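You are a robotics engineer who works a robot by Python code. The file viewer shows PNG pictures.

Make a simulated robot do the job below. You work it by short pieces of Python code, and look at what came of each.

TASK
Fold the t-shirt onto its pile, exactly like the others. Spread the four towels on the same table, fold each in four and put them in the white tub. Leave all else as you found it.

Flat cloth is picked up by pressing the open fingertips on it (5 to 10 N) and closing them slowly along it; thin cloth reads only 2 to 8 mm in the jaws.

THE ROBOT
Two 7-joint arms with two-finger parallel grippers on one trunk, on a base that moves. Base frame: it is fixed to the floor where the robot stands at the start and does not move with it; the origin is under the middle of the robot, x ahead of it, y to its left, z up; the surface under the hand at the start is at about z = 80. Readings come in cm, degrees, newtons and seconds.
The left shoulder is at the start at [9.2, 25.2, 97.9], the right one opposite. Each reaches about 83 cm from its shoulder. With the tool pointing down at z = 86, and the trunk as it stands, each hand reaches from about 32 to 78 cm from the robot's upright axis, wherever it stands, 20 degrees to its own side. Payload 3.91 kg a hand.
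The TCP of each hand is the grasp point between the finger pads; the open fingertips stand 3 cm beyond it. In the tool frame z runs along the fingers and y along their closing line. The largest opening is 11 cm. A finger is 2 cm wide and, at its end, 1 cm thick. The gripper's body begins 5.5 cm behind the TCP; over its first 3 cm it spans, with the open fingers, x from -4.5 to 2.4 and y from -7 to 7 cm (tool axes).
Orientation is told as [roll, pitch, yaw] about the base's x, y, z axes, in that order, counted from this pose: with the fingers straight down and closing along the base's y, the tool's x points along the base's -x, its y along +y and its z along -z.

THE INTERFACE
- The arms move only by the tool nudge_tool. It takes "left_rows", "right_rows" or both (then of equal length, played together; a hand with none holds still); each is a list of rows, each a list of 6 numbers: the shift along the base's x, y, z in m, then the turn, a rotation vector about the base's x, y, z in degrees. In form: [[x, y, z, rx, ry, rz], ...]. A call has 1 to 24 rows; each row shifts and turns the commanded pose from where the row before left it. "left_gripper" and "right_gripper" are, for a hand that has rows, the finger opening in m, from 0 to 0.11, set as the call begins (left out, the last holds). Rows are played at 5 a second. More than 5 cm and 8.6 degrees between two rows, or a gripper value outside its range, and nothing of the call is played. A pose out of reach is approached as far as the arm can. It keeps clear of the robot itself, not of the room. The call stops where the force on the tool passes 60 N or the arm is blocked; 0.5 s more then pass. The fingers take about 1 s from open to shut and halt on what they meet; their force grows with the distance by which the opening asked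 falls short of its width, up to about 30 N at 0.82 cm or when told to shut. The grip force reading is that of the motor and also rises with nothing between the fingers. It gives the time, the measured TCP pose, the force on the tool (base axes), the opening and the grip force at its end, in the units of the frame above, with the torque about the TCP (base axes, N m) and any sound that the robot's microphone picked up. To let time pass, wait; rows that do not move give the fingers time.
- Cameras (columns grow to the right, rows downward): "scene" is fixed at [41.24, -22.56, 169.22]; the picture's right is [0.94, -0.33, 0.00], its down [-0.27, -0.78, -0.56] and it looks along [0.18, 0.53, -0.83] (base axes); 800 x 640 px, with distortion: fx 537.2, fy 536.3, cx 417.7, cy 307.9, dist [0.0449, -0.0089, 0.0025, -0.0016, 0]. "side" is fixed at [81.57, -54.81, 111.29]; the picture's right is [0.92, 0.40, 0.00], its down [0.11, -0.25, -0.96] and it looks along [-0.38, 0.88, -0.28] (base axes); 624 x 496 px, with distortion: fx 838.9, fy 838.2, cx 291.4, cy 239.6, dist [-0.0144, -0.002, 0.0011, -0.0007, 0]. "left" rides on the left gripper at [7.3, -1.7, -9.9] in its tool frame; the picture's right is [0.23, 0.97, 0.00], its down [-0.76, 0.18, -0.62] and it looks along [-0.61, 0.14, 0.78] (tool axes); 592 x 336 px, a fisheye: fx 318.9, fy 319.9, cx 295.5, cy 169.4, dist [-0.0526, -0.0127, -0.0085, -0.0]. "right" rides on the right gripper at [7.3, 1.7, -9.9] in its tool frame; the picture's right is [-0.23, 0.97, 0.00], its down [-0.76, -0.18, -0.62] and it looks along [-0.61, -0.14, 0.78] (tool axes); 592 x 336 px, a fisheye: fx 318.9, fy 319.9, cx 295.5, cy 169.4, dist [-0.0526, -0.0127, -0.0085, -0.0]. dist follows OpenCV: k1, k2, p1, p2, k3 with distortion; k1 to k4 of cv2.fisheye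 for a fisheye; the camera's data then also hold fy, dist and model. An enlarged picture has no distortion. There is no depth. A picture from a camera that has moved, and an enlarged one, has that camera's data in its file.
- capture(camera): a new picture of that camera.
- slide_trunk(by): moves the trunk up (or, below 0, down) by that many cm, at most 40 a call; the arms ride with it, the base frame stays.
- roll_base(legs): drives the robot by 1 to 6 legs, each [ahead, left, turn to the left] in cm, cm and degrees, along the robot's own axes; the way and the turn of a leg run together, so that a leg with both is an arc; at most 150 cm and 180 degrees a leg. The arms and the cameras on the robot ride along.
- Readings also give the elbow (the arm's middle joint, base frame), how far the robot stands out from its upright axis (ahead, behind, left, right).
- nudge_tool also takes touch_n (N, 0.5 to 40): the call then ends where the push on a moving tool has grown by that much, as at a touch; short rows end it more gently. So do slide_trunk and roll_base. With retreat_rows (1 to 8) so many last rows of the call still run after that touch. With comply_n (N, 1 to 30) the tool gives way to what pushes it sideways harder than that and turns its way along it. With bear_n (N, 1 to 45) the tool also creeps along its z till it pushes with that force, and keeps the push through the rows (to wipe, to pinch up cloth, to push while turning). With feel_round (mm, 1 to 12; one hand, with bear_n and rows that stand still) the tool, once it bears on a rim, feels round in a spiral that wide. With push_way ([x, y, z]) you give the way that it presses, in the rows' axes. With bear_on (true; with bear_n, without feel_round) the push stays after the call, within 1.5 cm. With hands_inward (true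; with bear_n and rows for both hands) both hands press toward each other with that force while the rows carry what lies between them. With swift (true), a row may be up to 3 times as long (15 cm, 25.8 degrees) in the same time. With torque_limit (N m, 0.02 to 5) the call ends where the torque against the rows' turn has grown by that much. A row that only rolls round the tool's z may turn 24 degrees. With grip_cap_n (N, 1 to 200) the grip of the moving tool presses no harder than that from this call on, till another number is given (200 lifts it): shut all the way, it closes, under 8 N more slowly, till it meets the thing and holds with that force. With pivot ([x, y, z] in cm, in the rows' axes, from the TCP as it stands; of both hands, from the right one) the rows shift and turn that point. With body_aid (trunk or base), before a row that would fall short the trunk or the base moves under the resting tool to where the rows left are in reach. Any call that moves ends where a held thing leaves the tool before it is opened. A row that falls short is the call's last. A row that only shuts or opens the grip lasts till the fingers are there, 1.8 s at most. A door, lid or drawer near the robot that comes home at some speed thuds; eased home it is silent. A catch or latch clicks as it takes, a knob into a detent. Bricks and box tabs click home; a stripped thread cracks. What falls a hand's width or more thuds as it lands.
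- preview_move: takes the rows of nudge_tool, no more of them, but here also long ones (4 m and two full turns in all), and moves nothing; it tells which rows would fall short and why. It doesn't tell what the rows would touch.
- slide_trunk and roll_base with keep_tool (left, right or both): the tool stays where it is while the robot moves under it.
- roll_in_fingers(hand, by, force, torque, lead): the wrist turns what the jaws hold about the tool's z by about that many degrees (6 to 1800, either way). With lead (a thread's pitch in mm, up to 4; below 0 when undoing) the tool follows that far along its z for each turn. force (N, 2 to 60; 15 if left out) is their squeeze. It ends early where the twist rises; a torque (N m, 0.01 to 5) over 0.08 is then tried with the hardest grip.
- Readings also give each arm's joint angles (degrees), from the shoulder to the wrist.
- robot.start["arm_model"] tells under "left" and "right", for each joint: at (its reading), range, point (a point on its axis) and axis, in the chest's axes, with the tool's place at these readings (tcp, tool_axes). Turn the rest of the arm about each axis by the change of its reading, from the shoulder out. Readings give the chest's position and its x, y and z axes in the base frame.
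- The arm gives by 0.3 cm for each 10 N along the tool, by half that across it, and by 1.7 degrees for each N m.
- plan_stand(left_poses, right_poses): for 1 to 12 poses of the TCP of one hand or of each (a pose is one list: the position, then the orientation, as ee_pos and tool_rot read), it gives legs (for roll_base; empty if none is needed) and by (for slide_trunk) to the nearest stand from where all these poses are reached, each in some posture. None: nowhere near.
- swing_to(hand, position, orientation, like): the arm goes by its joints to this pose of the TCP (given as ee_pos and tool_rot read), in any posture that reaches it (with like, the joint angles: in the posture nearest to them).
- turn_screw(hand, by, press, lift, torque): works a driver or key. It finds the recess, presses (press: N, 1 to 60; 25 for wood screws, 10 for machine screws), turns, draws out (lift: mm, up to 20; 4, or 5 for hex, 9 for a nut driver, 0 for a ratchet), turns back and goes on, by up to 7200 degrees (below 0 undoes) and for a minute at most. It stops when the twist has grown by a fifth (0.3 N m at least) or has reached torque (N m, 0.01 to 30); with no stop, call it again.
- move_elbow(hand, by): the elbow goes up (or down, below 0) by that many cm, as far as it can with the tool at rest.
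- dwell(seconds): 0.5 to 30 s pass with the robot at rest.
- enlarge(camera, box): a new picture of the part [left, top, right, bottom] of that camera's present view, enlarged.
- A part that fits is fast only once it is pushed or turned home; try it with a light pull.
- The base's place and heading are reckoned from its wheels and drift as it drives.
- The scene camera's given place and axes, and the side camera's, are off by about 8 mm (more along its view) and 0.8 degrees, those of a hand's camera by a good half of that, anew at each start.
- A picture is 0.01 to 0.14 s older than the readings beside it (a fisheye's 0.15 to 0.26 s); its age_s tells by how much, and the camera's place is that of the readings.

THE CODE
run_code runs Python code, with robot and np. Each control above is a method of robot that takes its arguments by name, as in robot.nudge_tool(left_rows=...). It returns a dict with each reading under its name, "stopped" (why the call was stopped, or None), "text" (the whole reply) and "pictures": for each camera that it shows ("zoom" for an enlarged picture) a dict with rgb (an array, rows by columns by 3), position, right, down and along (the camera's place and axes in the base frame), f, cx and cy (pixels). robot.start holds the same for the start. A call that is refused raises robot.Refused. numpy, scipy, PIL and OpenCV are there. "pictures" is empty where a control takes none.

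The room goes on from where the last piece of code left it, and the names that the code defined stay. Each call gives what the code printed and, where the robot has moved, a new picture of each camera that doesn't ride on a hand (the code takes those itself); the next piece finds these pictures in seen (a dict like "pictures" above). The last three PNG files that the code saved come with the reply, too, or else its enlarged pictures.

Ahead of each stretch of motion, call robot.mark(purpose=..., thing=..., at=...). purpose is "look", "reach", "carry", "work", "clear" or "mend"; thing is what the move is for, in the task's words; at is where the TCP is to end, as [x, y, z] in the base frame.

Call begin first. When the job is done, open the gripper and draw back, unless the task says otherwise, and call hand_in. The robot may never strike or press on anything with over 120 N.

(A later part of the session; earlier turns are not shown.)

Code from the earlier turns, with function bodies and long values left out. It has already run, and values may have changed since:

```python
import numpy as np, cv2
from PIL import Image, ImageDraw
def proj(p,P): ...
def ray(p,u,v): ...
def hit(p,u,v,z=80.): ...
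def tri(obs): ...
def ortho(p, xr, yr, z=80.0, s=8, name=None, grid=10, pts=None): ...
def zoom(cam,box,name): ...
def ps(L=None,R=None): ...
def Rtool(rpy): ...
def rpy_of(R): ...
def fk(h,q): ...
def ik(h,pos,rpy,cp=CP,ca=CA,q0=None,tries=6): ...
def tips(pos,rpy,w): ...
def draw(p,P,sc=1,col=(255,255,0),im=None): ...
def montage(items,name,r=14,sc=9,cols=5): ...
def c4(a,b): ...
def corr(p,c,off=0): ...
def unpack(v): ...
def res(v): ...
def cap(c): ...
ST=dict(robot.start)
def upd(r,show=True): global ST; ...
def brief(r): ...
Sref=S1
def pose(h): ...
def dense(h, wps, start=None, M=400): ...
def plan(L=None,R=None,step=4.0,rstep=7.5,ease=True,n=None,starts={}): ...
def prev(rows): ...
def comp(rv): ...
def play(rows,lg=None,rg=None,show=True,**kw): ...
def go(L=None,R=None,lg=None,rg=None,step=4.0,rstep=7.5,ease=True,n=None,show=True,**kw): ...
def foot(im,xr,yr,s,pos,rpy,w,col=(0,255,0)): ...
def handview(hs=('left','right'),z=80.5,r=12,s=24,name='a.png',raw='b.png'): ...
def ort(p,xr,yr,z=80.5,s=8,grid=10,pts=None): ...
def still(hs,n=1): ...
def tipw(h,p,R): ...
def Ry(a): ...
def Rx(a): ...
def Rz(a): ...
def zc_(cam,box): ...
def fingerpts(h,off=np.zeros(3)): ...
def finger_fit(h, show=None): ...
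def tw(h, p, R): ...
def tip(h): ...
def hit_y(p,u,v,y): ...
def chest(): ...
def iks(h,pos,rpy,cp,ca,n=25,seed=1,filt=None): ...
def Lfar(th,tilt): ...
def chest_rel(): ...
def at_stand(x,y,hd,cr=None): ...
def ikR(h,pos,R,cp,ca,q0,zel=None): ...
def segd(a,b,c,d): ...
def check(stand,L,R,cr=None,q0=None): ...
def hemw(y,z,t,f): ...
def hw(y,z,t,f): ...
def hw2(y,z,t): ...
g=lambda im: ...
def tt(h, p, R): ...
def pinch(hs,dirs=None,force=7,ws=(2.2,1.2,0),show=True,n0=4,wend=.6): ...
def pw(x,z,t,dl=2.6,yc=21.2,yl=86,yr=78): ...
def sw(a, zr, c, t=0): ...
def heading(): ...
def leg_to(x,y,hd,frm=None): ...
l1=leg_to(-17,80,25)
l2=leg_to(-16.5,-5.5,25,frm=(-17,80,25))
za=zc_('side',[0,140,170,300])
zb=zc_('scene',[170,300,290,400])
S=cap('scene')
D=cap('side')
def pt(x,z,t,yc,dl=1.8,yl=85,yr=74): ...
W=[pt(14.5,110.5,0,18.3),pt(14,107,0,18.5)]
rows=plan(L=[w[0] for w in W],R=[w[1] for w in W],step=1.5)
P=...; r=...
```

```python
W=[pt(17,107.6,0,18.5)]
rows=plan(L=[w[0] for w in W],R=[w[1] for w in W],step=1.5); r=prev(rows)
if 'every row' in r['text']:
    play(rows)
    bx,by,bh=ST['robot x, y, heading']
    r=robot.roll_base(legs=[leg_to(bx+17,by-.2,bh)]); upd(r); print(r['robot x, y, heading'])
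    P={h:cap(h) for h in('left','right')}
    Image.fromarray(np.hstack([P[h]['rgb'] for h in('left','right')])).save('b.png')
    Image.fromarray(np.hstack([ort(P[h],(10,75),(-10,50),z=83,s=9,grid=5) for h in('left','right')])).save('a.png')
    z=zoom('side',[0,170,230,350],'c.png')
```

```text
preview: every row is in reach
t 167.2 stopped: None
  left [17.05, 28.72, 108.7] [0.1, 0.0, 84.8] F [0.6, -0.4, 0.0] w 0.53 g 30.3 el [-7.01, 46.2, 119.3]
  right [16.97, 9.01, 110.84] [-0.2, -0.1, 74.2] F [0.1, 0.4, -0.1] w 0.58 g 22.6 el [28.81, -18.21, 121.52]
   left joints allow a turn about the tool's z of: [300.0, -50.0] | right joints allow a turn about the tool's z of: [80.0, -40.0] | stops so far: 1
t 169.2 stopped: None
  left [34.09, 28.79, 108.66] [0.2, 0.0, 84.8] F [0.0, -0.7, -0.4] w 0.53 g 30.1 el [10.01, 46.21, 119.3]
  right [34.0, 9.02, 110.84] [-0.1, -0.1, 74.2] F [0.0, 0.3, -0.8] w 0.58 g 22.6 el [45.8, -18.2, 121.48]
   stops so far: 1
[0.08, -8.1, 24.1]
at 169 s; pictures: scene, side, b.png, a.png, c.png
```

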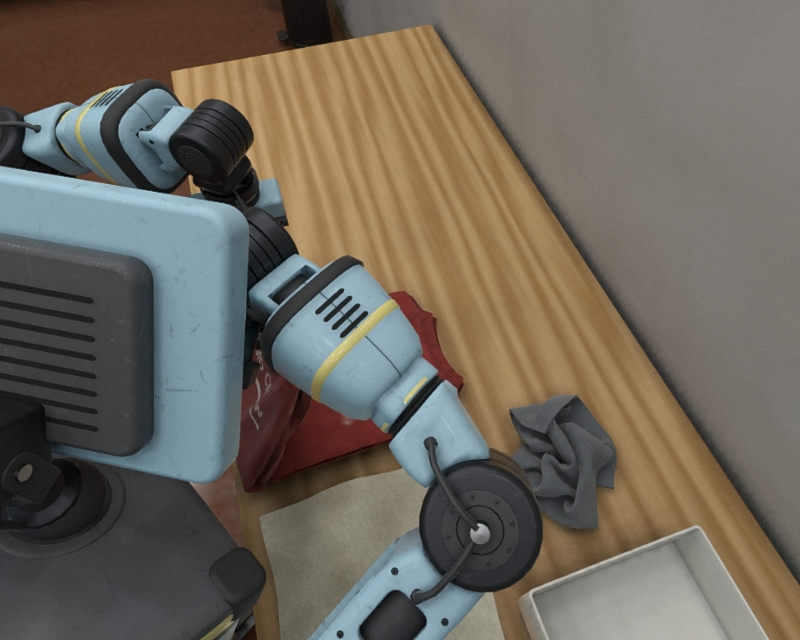

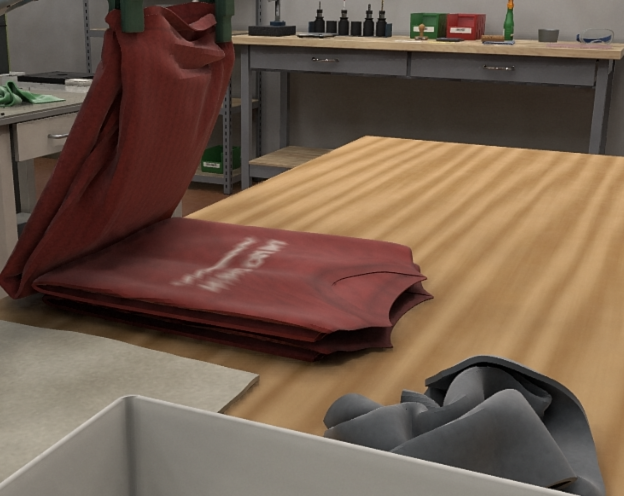

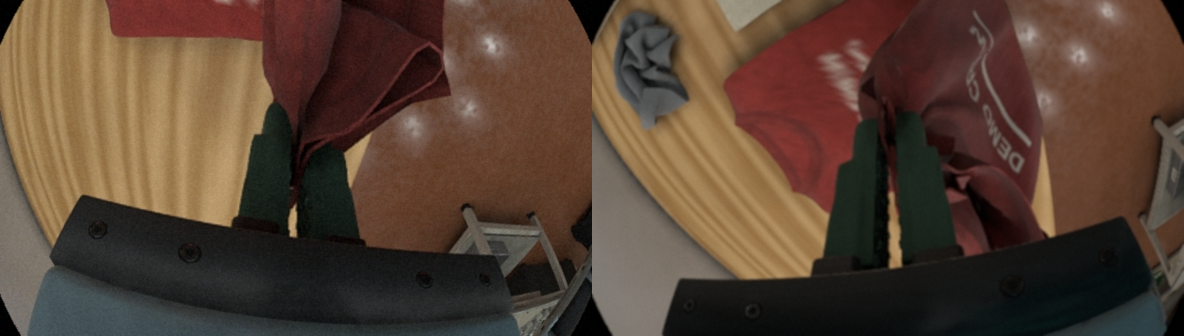

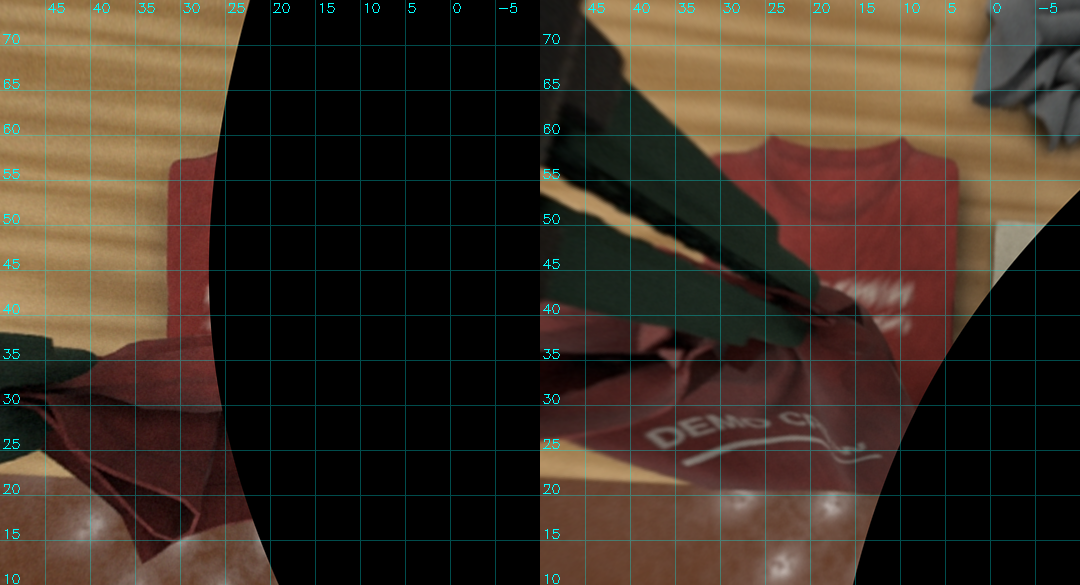

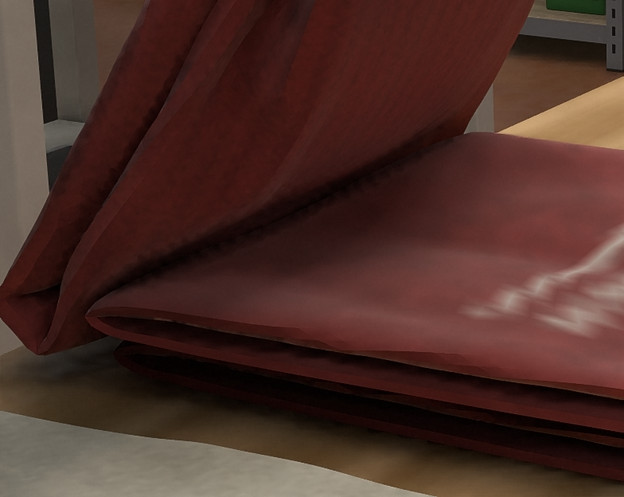

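```python
W=[pt(39,107.2,0,18.3),pt(43.5,103,3,18.1),pt(47,98.5,6,18.0)]
rows=plan(L=[w[0] for w in W],R=[w[1] for w in W],step=1.5); r=prev(rows)
if 'every row' in r['text']:
    play(rows)
    P={h:cap(h) for h in('left','right')}
    Image.fromarray(np.hstack([P[h]['rgb'] for h in('left','right')])).save('b.png')
    z=zoom('side',[0,170,230,350],'c.png')
```

```text
preview: every row is in reach
t 172.6 stopped: None
  left [46.47, 28.33, 100.0] [5.7, 0.2, 84.9] F [0.0, -0.1, 0.0] w 0.53 g 29.8 el [20.11, 40.3, 115.61]
  right [47.25, 8.65, 101.74] [5.6, 1.6, 73.8] F [0.2, 0.6, 0.1] w 0.58 g 22.4 el [49.11, -21.71, 115.19]
   left joints allow a turn about the tool's z of: [280.0, -60.0] | right joints allow a turn about the tool's z of: [350.0, -10.0] | stops so far: 1
at 173 s; pictures: scene, side, b.png, c.png
```

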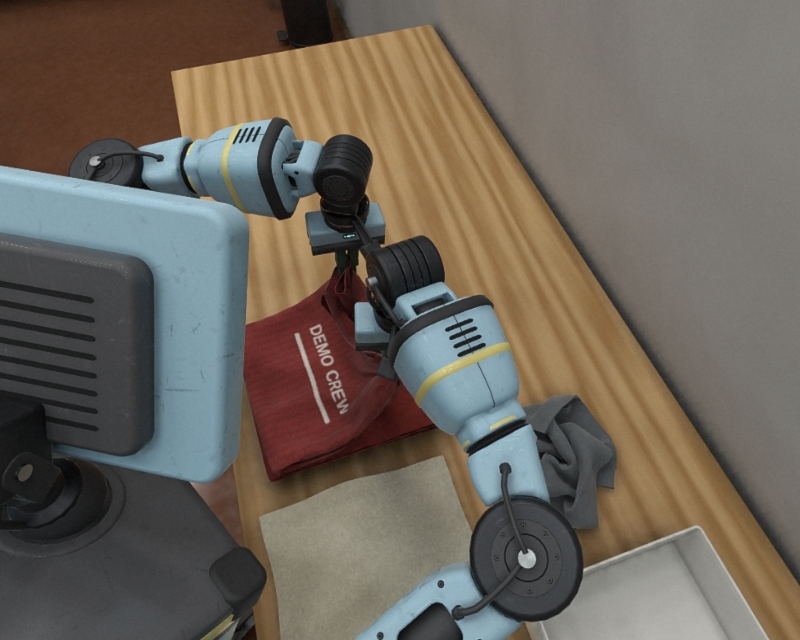

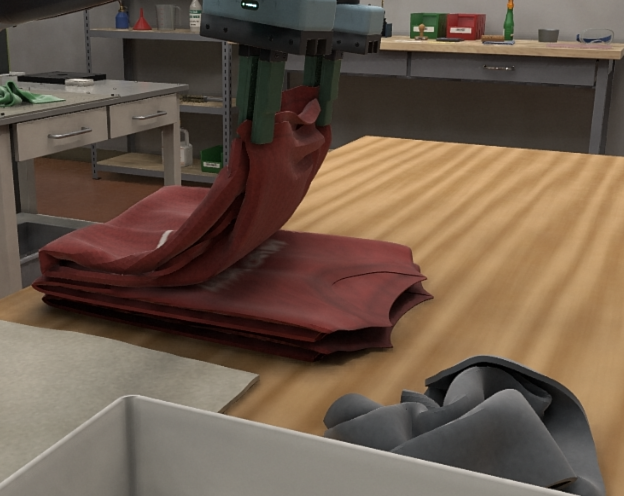

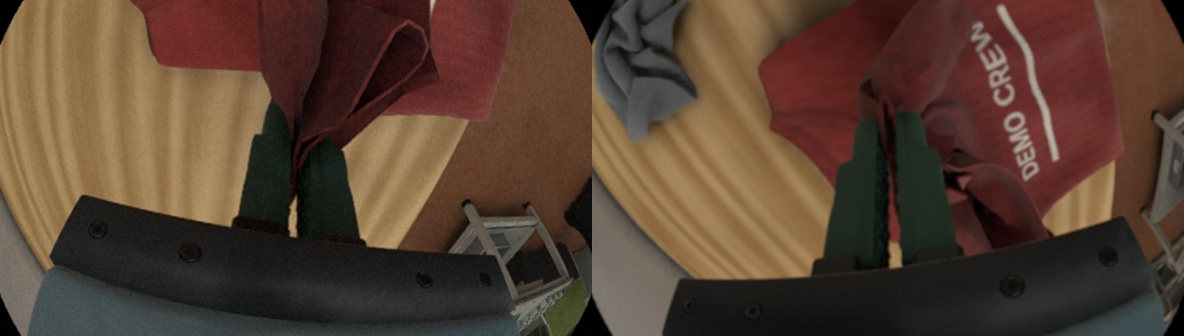

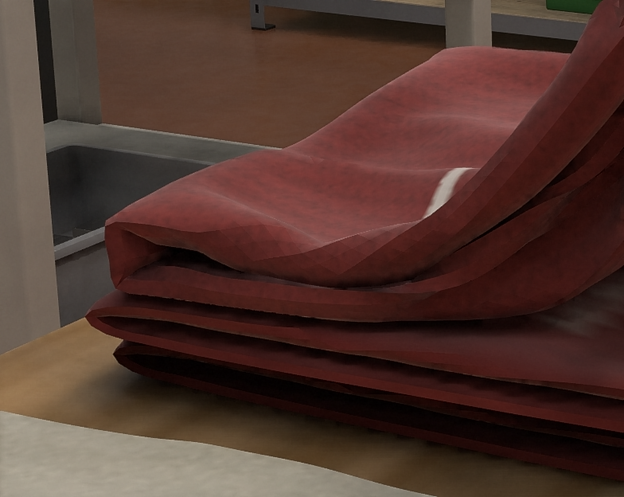

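```python
ok=False
for tl_,yr_ in [(20,72),(14,72),(10,68)]:
    W=[pt(50.3,93.5,tl_*.6,17.9,yr=73),pt(52.6,89.3,tl_*.85,17.8,yr=yr_),pt(53.4,86.6,tl_,17.7,yr=yr_)]
    rows=plan(L=[w[0] for w in W],R=[w[1] for w in W],step=1.5); r=prev(rows)
    if 'every row' in r['text']: ok=True; break
if ok:
    play(rows)
    P={h:cap(h) for h in('left','right')}
    Image.fromarray(np.hstack([P[h]['rgb'] for h in('left','right')])).save('b.png')
    z=zoom('side',[230,170,460,380],'c.png')
```

```text
preview: right hand would fall short: row 10, 11 (row 10: joint 7 at its end (1 is at the shoulder); short by 0.9 cm and 1.0 degrees; another posture of the arm reaches the last pose; with body_aid the robot looks for a place from which the rows are in reach)
preview: every row is in reach
t 175.3 stopped: None
  left [52.69, 28.0, 89.36] [14.0, 1.2, 85.5] F [-0.3, -0.4, 0.2] w 0.53 g 30.0 el [26.8, 32.32, 108.93]
  right [54.16, 8.34, 89.79] [13.4, 4.4, 72.9] F [-0.1, 0.2, 2.2] w 0.58 g 23.2 el [49.91, -21.2, 106.7]
   left joints allow a turn about the tool's z of: [270.0, -70.0] | right joints allow a turn about the tool's z of: [360.0, 0.0] | stops so far: 1
at 176 s; pictures: scene, side, b.png, c.png
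```

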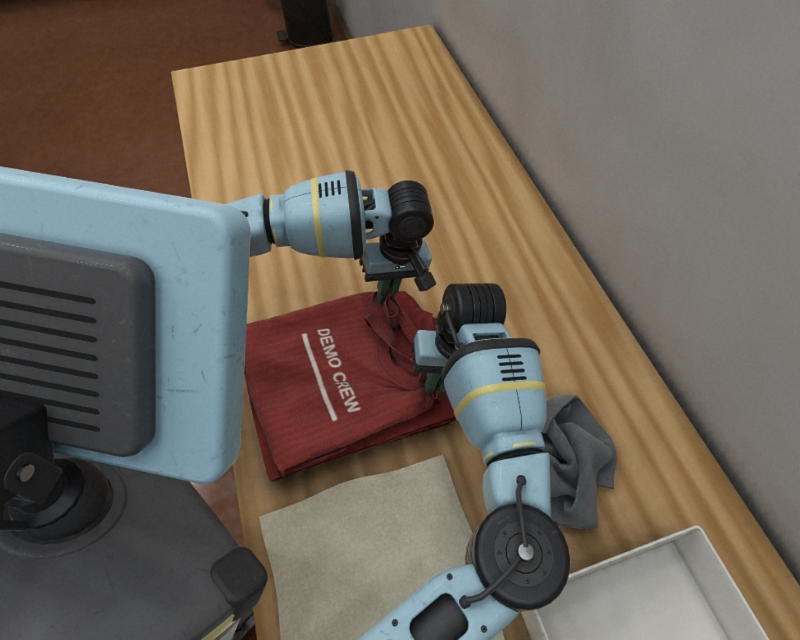

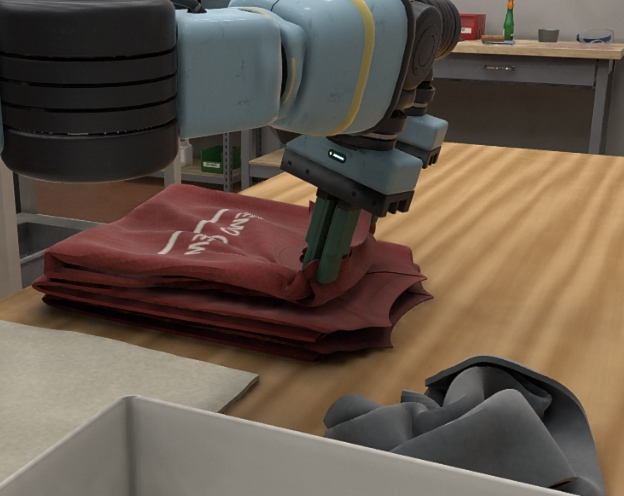

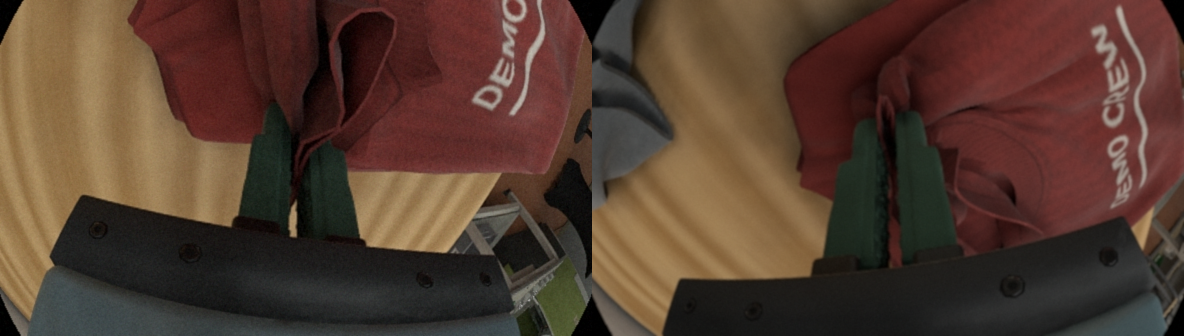

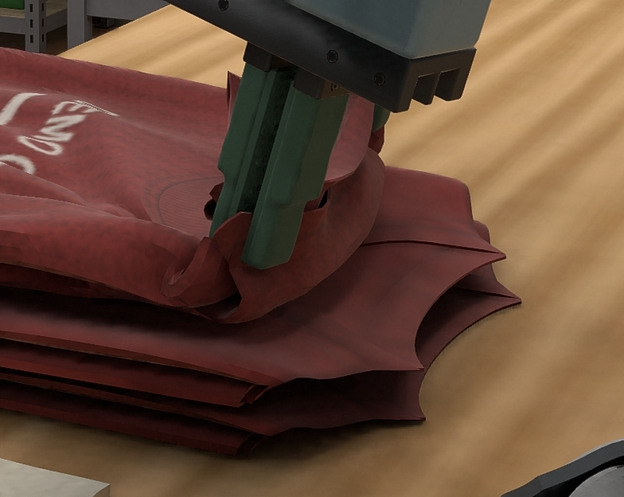

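```python
zb=zc_('scene',[230,270,480,490])
a=ort(zb,(20,68),(0,42),z=85.5,s=14,grid=5); b=ort(Sref,(20,68),(0,42),z=83,s=14,grid=5)
pile_ref=ort(Sref,(20,68),(0,42),z=83,s=14,grid=0).astype(int); m=((pile_ref[...,0]>1.7*pile_ref[...,1])).astype(np.uint8)
m=cv2.morphologyEx(m,cv2.MORPH_CLOSE,np.ones((25,25))); cs,_=cv2.findContours(m,cv2.RETR_EXTERNAL,cv2.CHAIN_APPROX_NONE); PILEC=max(cs,key=cv2.contourArea)
cv2.drawContours(a,[PILEC],-1,(255,255,0),1)
Image.fromarray(np.hstack([a,b])).save('a.png'); Image.fromarray(zb['rgb']).save('b.png')
```

```text
at 176 s; pictures: a.png, b.png
```

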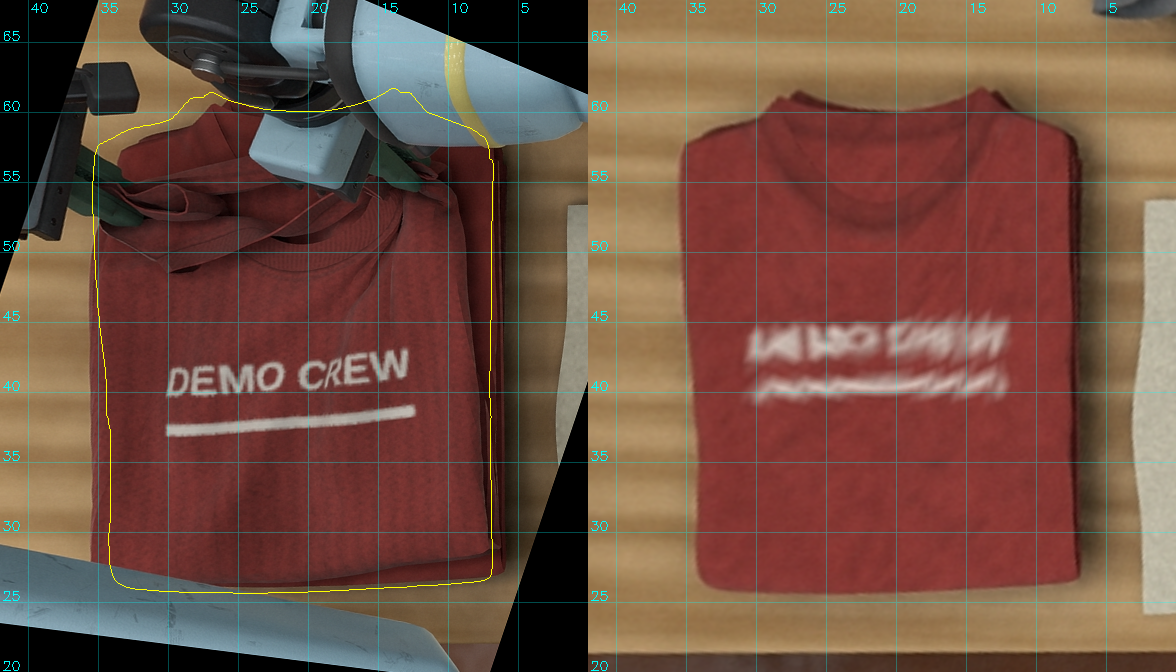

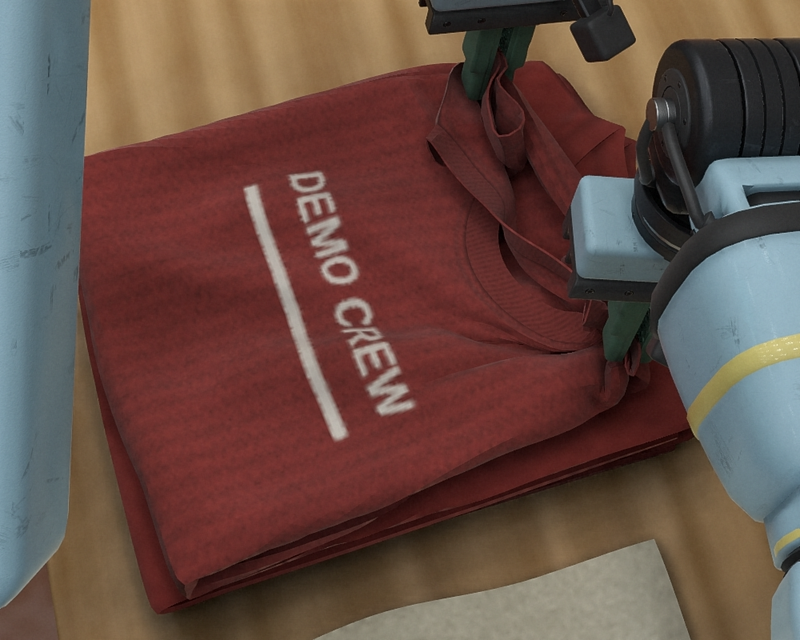

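```python
pl,Rl=pose('left'); pr,Rr=pose('right')
rows=plan(L=[(pl+[2.3,-.6,.5],None)],R=[(pr+[.6,-1.3,.5],Rz(-5)@Rr)],step=.9); r=prev(rows)
if 'every row' in r['text']:
    play(rows,show=False)
    robot.mark(purpose='work',thing='t-shirt on its pile: let go and stroke the collar flat',at=[44,26,90])
    pl,Rl=pose('left'); pr,Rr=pose('right')
    rows=plan(L=[(pl+[1.2,0,3],None),(pl+[0,0,8],Ry(7)@Rtool([0,0,60])),tt('left',[45,27,93],[0,0,20])],R=[(pr+[1.2,0,3],None),(pr+[0,0,8],Ry(7)@Rtool([0,0,50])),tt('right',[46,7.5,93],[0,0,15])],step=2.5,rstep=8)
    rows={h:np.vstack([np.zeros((2,6)),v]) for h,v in rows.items()}; r=prev(rows)
    if 'every row' in r['text']:
        play(rows,lg=2.2,rg=2.2)
        P={h:cap(h) for h in('left','right')}
        Image.fromarray(np.hstack([ort(P[h],(35,70),(-3,38),z=86,s=14,grid=5) for h in('left','right')])).save('a.png')
        Image.fromarray(np.hstack([P[h]['rgb'] for h in('left','right')])).save('b.png')
        z=zoom('side',[230,170,460,380],'c.png')
```

```text
preview: every row is in reach
preview: left hand would fall short: row 4 (row 4: the arm is stretched; short by 2.0 cm and 1.0 degrees; another posture of the arm reaches the last pose; with body_aid the robot looks for a place from which the rows are in reach)
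at 177 s; pictures: scene, side
```

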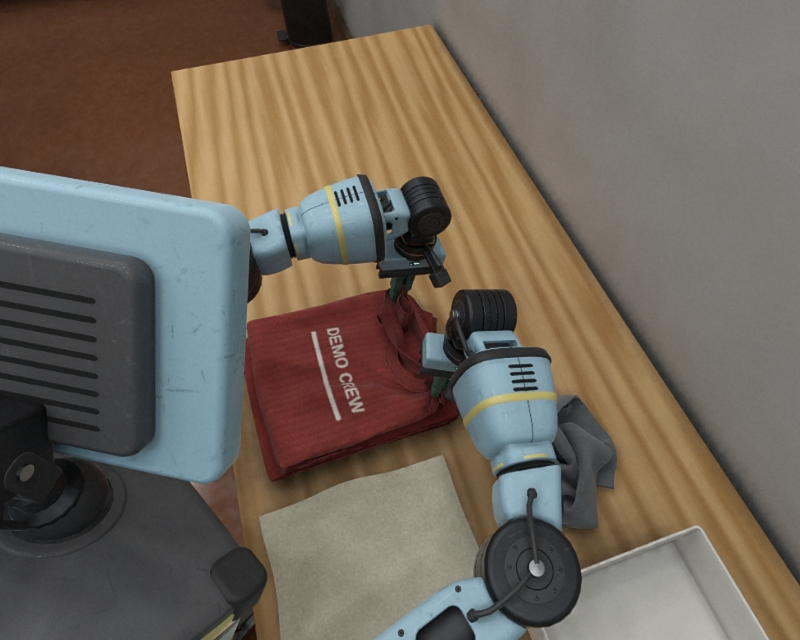

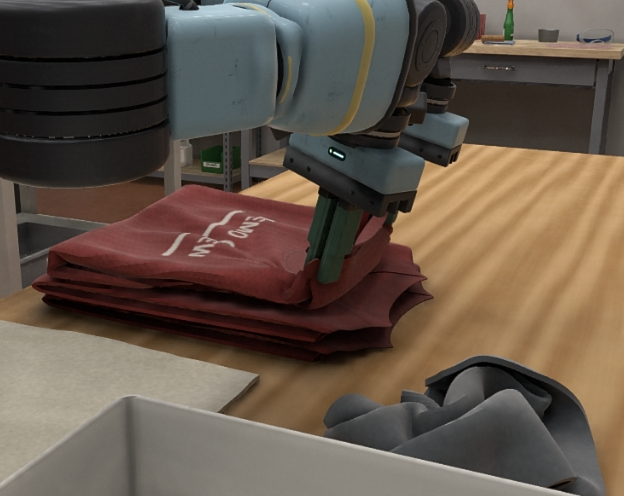

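```python
pl,Rl=pose('left'); pr,Rr=pose('right')
rows=plan(L=[(pl+[0,0,3.5],Ry(9)@Rtool([0,0,85])),(pl+[-2,0,8],Ry(3)@Rtool([0,0,60])),tt('left',[44,29,93],[0,0,20])],R=[(pr+[1.0,0,3.5],Ry(11)@Rtool([0,0,66])),(pr+[-1,0,8],Ry(5)@Rtool([0,0,45])),tt('right',[45,8,93],[0,0,10])],step=2.5,rstep=8)
rows={h:np.vstack([np.zeros((2,6)),v]) for h,v in rows.items()}; r=prev(rows)
if 'every row' in r['text']:
    play(rows,lg=2.2,rg=2.2)
    P={h:cap(h) for h in('left','right')}
    Image.fromarray(np.hstack([ort(P[h],(35,70),(-3,38),z=86,s=14,grid=5) for h in('left','right')])).save('a.png')
    Image.fromarray(np.hstack([P[h]['rgb'] for h in('left','right')])).save('b.png')
    z=zoom('side',[230,170,460,380],'c.png')
```

```text
preview: every row is in reach
t 185.0 stopped: None
  left [44.06, 28.99, 95.93] [0.1, -0.1, 19.8] F [0.1, -0.6, 0.3] w 2.23 g 0.1 el [17.09, 43.8, 112.91]
  right [45.05, 7.88, 96.26] [0.1, 0.0, 9.6] F [0.1, 0.1, 0.4] w 2.18 g 0.1 el [49.69, -22.6, 112.89]
   left joints allow a turn about the tool's z of: [220.0, -120.0] | right joints allow a turn about the tool's z of: [280.0, -80.0] | stops so far: 1
at 185 s; pictures: scene, side, a.png, b.png, c.png
```

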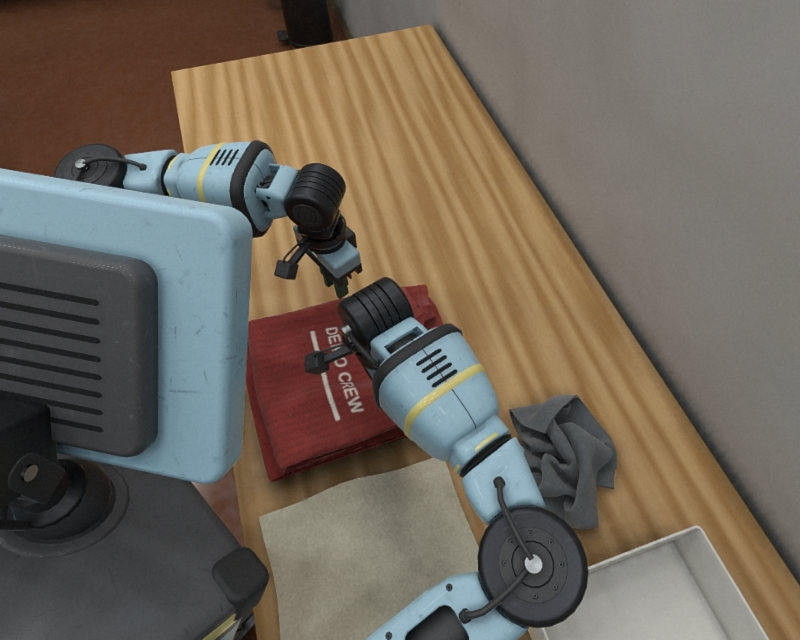

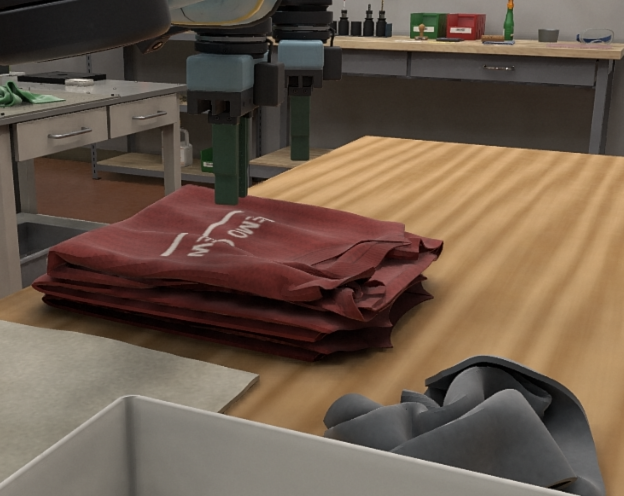

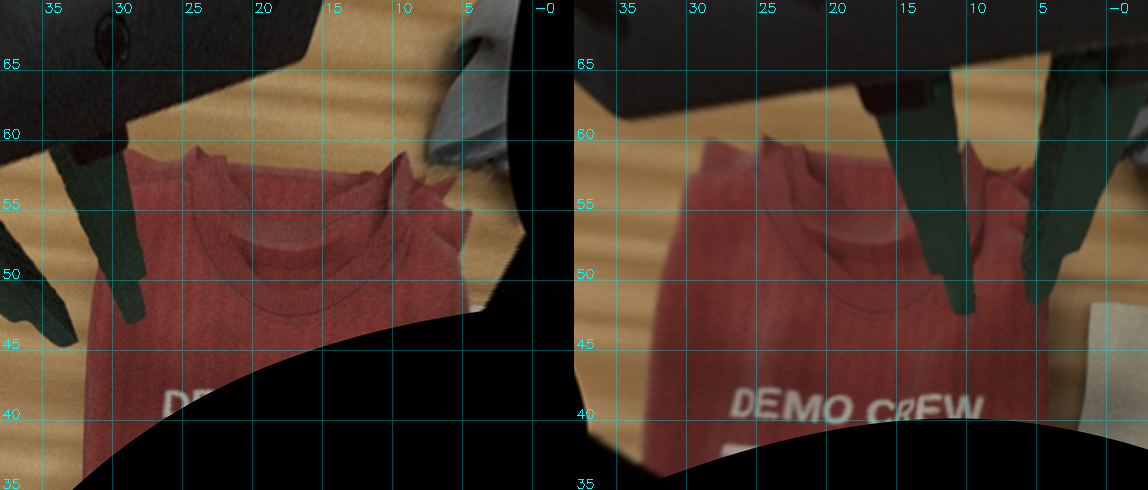

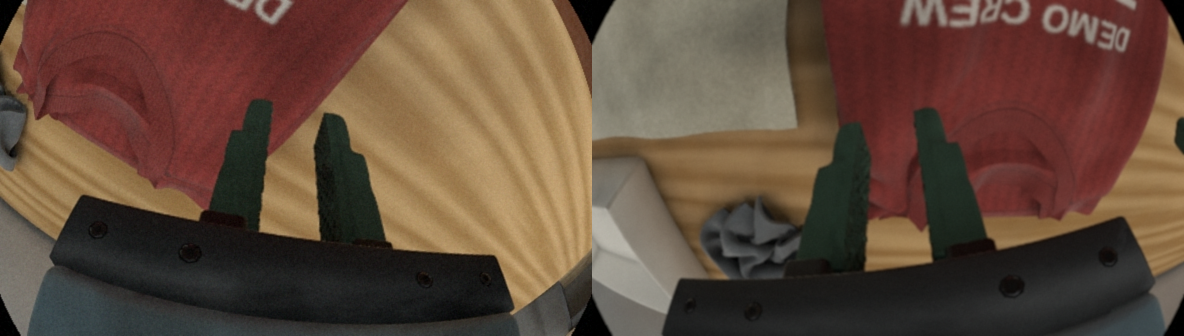

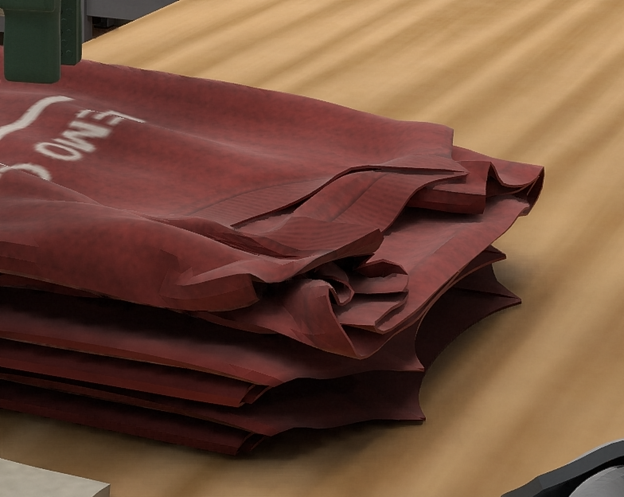

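```python
D=cap('side')
for n,uv,y in [('far fold corner top',(183,184),35.5),('far edge mid',(290,202),35.5),('far shoulder',(404,225),33),('near fold top',(52,249),8.5),('near fold bottom',(50,275),8),('near edge mid top',(180,262),9),('near edge mid bottom',(180,296),8),('near shoulder',(320,280),9),('hem far',(443,241),31.5),('pile near mid',(180,308),7)]:
    print(n,hit_y(D,*uv,y))
z=zoom('side',[20,160,260,350],'a.png'); zb=zc_('scene',[230,270,480,490]); Image.fromarray(zb['rgb']).save('b.png')
```

```text
far fold corner top [27.34 35.5  87.59]
far edge mid [42.28 35.5  86.92]
far shoulder [57.32 33.   86.55]
near fold top [28.52  8.5  86.52]
near fold bottom [28.47  8.   83.95]
near edge mid top [42.94  9.   87.11]
near edge mid bottom [43.46  8.   84.17]
near shoulder [56.92  9.   87.51]
hem far [62.17 31.5  85.73]
pile near mid [44.05  7.   83.44]
at 185 s; pictures: a.png, b.png
```

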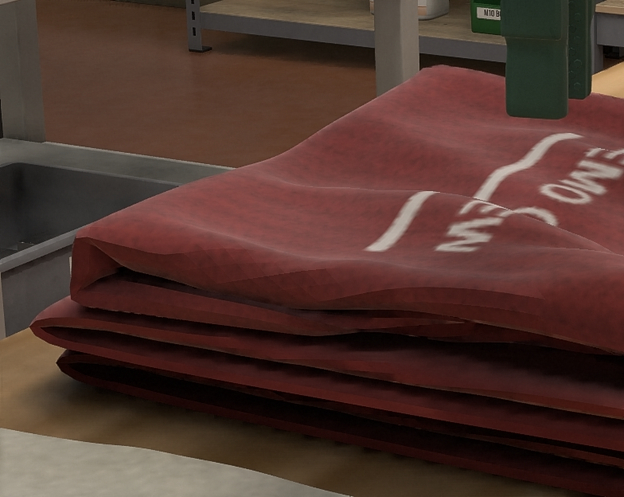

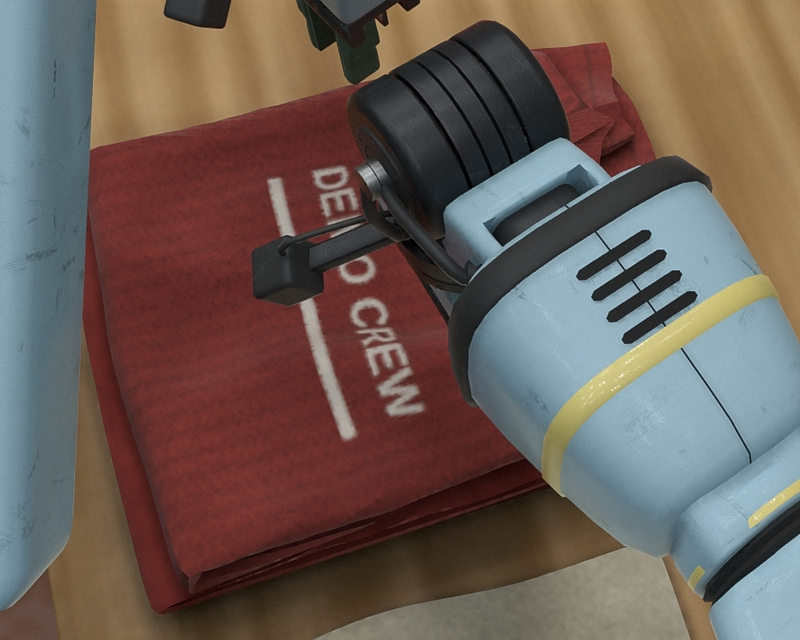

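```python
robot.mark(purpose='work',thing='t-shirt on its pile: pat flat',at=[28,9.5,88])
def pat(xl,yl,xr,yr,z): return tt('left',[xl,yl,z],[0,0,0]),tt('right',[xr,yr,z],[0,0,0])
seq=[(52.5,26.8,53,9.0),(40,28,40.5,9.0),(27.2,28.2,28,8.8)]
for i,s in enumerate(seq):
    W=[pat(*s,89.5),pat(*s,84.9)]
    if i>0: W=[pat(*seq[i-1],88.5)]+W
    rows=plan(L=[w[0] for w in W],R=[w[1] for w in W],step=2.6); r=prev(rows)
    if 'every row' not in r['text']: break
    r=play(rows,lg=5,rg=5,show=False); print(r['stopped'],r['left_ft_force'],r['right_ft_force'])
else:
    robot.mark(purpose='clear',thing='t-shirt',at=[30,-5,100])
    go(L=[tt('left',[27.5,29,90],[0,0,0]),tt('left',[28,40,99],[0,0,10])],R=[tt('right',[28.3,8,90],[0,0,0]),tt('right',[33,-8,102],[0,0,0])],lg=None)
    z=zoom('side',[20,160,460,400],'c.png')
```

```text
preview: every row is in reach
None [0.3, -0.1, 1.7] [0.6, -0.1, 3.0]
preview: every row is in reach
None [0.0, -0.3, 2.7] [0.0, 0.0, 5.8]
preview: every row is in reach
None [-0.4, 0.1, 3.5] [0.3, 0.8, 5.3]
t 193.8 stopped: None
  left [28.03, 38.82, 101.71] [-0.2, 0.1, 9.4] F [-0.2, -0.2, 0.5] w 5.02 g 0.2 el [0.6, 50.69, 112.89]
  right [31.72, -3.42, 103.75] [0.0, 0.1, 0.1] F [0.3, 0.0, 0.1] w 4.98 g 0.0 el [48.99, -28.41, 117.6]
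   right hand out of reach, approached as far as the arm can: row 7 (row 7: the arm would meet the robot's body; short by 2.9 cm and 0.0 degrees) | left joints allow a turn about the tool's z of: [210.0, -130.0] | right joints allow a turn about the tool's z of: [110.0, -20.0] | stops so far: 1
at 194 s; pictures: scene, side, c.png
```

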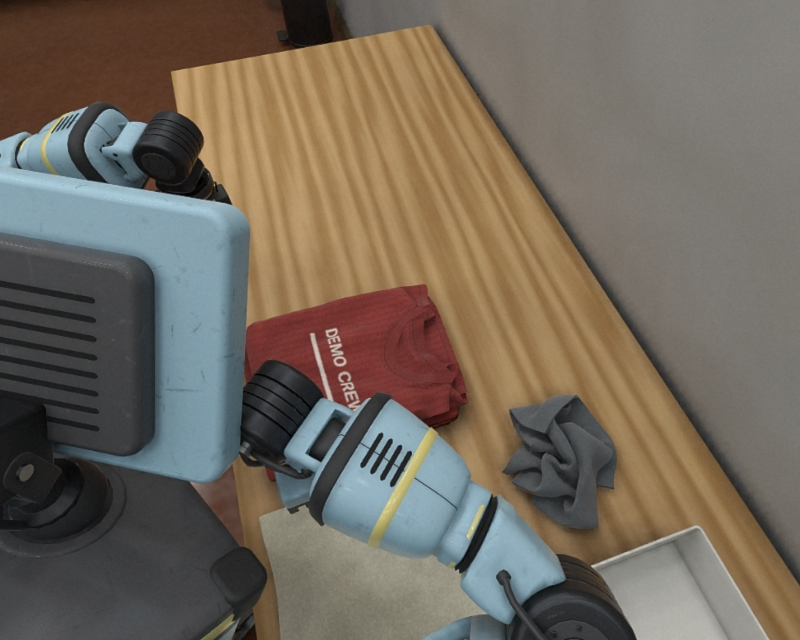

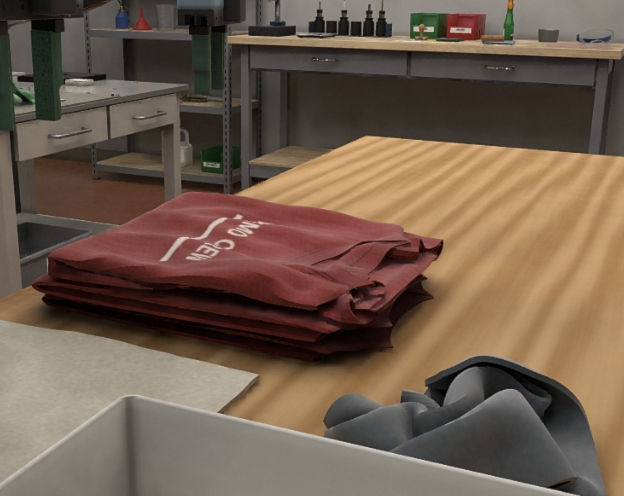

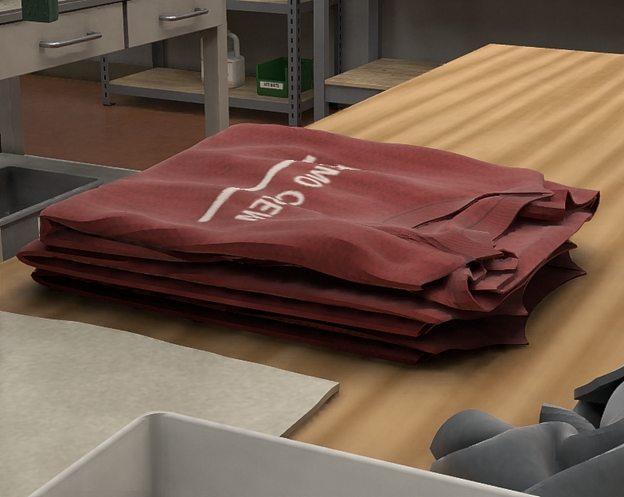

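```python
p=cap('right'); Image.fromarray(cv2.resize(g(p['rgb']),None,fx=2.2,fy=2.2,interpolation=cv2.INTER_CUBIC)).save('a.png')
Image.fromarray(ort(p,(10,110),(-100,20),z=80.5,s=8)).save('b.png')
z=zoom('scene',[480,370,800,626],'c.png')
```

```text
at 194 s; pictures: a.png, b.png, c.png
```

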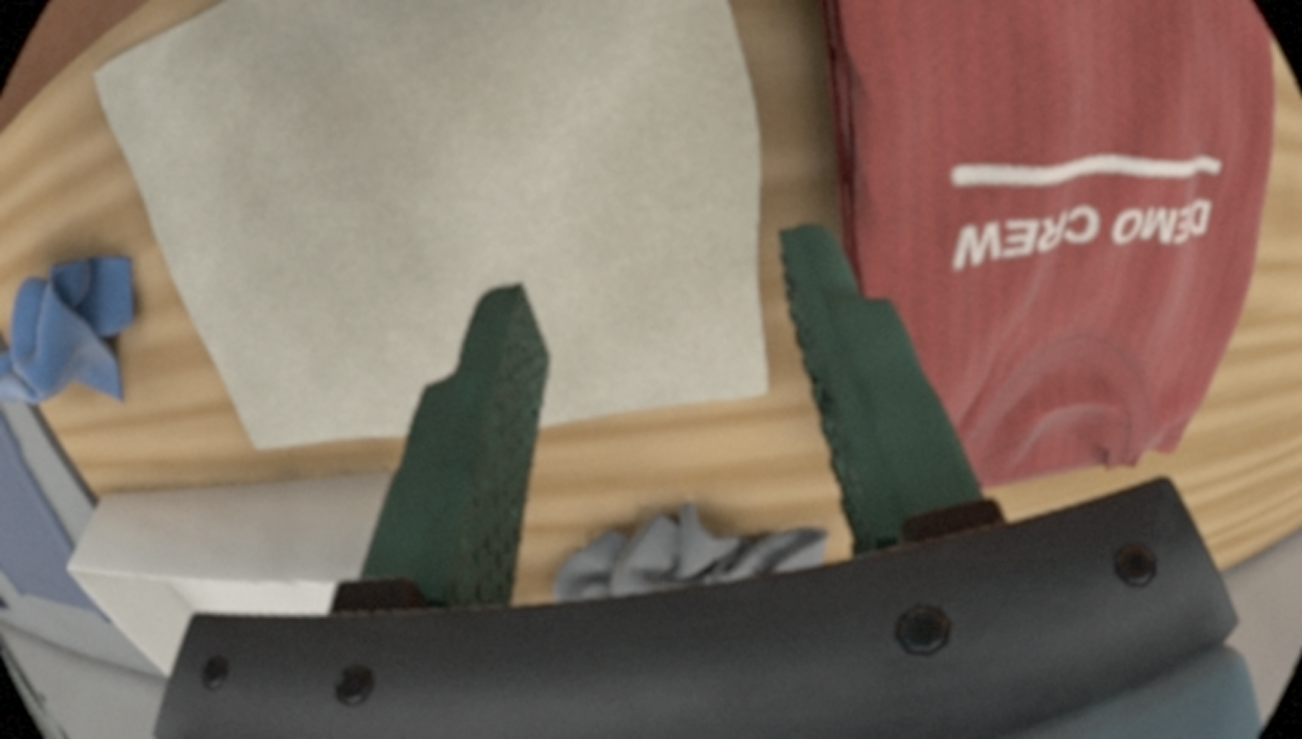

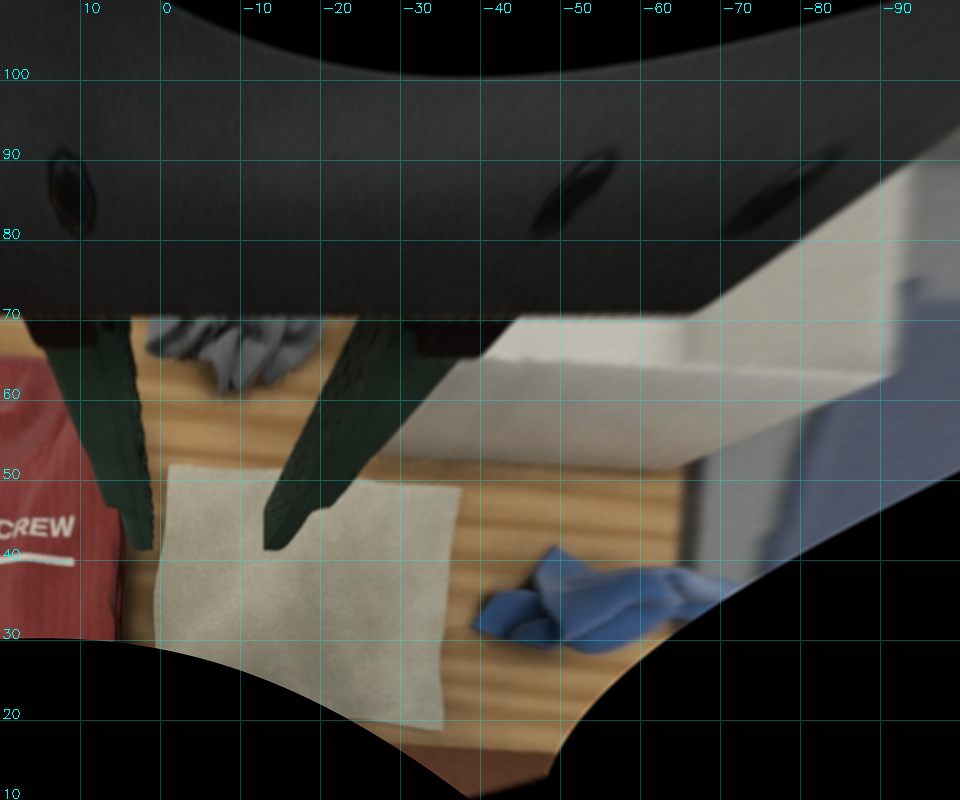

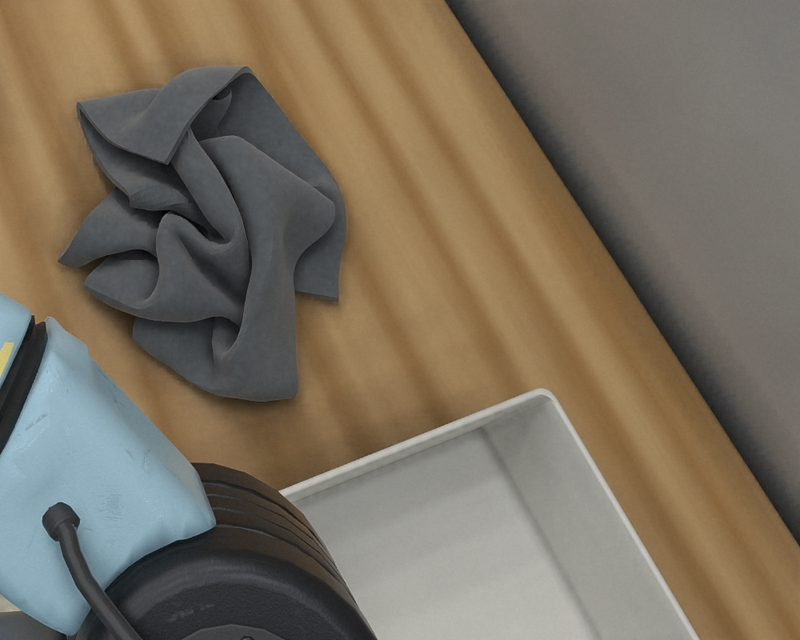

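```python
gs=zc_('scene',[485,385,665,535]); gd=zc_('side',[310,335,610,496]); 
gg=lambda im:np.clip(255*(im/255.*1.25)**.75,0,255).astype(np.uint8)
Image.fromarray(cv2.resize(gg(gs['rgb']),None,fx=1.5,fy=1.5,interpolation=cv2.INTER_CUBIC)).save('a.png'); Image.fromarray(cv2.resize(gg(gd['rgb']),None,fx=2,fy=2,interpolation=cv2.INTER_CUBIC)).save('b.png')
z=zoom('side',[190,345,294,427],'c.png')
S=cap('scene'); D=cap('side')
print('tub corner',tri([(S,531,593),(D,128,397)]), hit(S,697,527,92),hit(S,531,593,92))
```

```text
tub corner (array([ 57.43, -20.29,  90.02]), [0.03990810668715524, 0.04018112632156318]) [ 81.39 -20.18  92.  ] [ 56.98 -20.38  92.  ]
at 194 s; pictures: a.png, b.png, c.png
```

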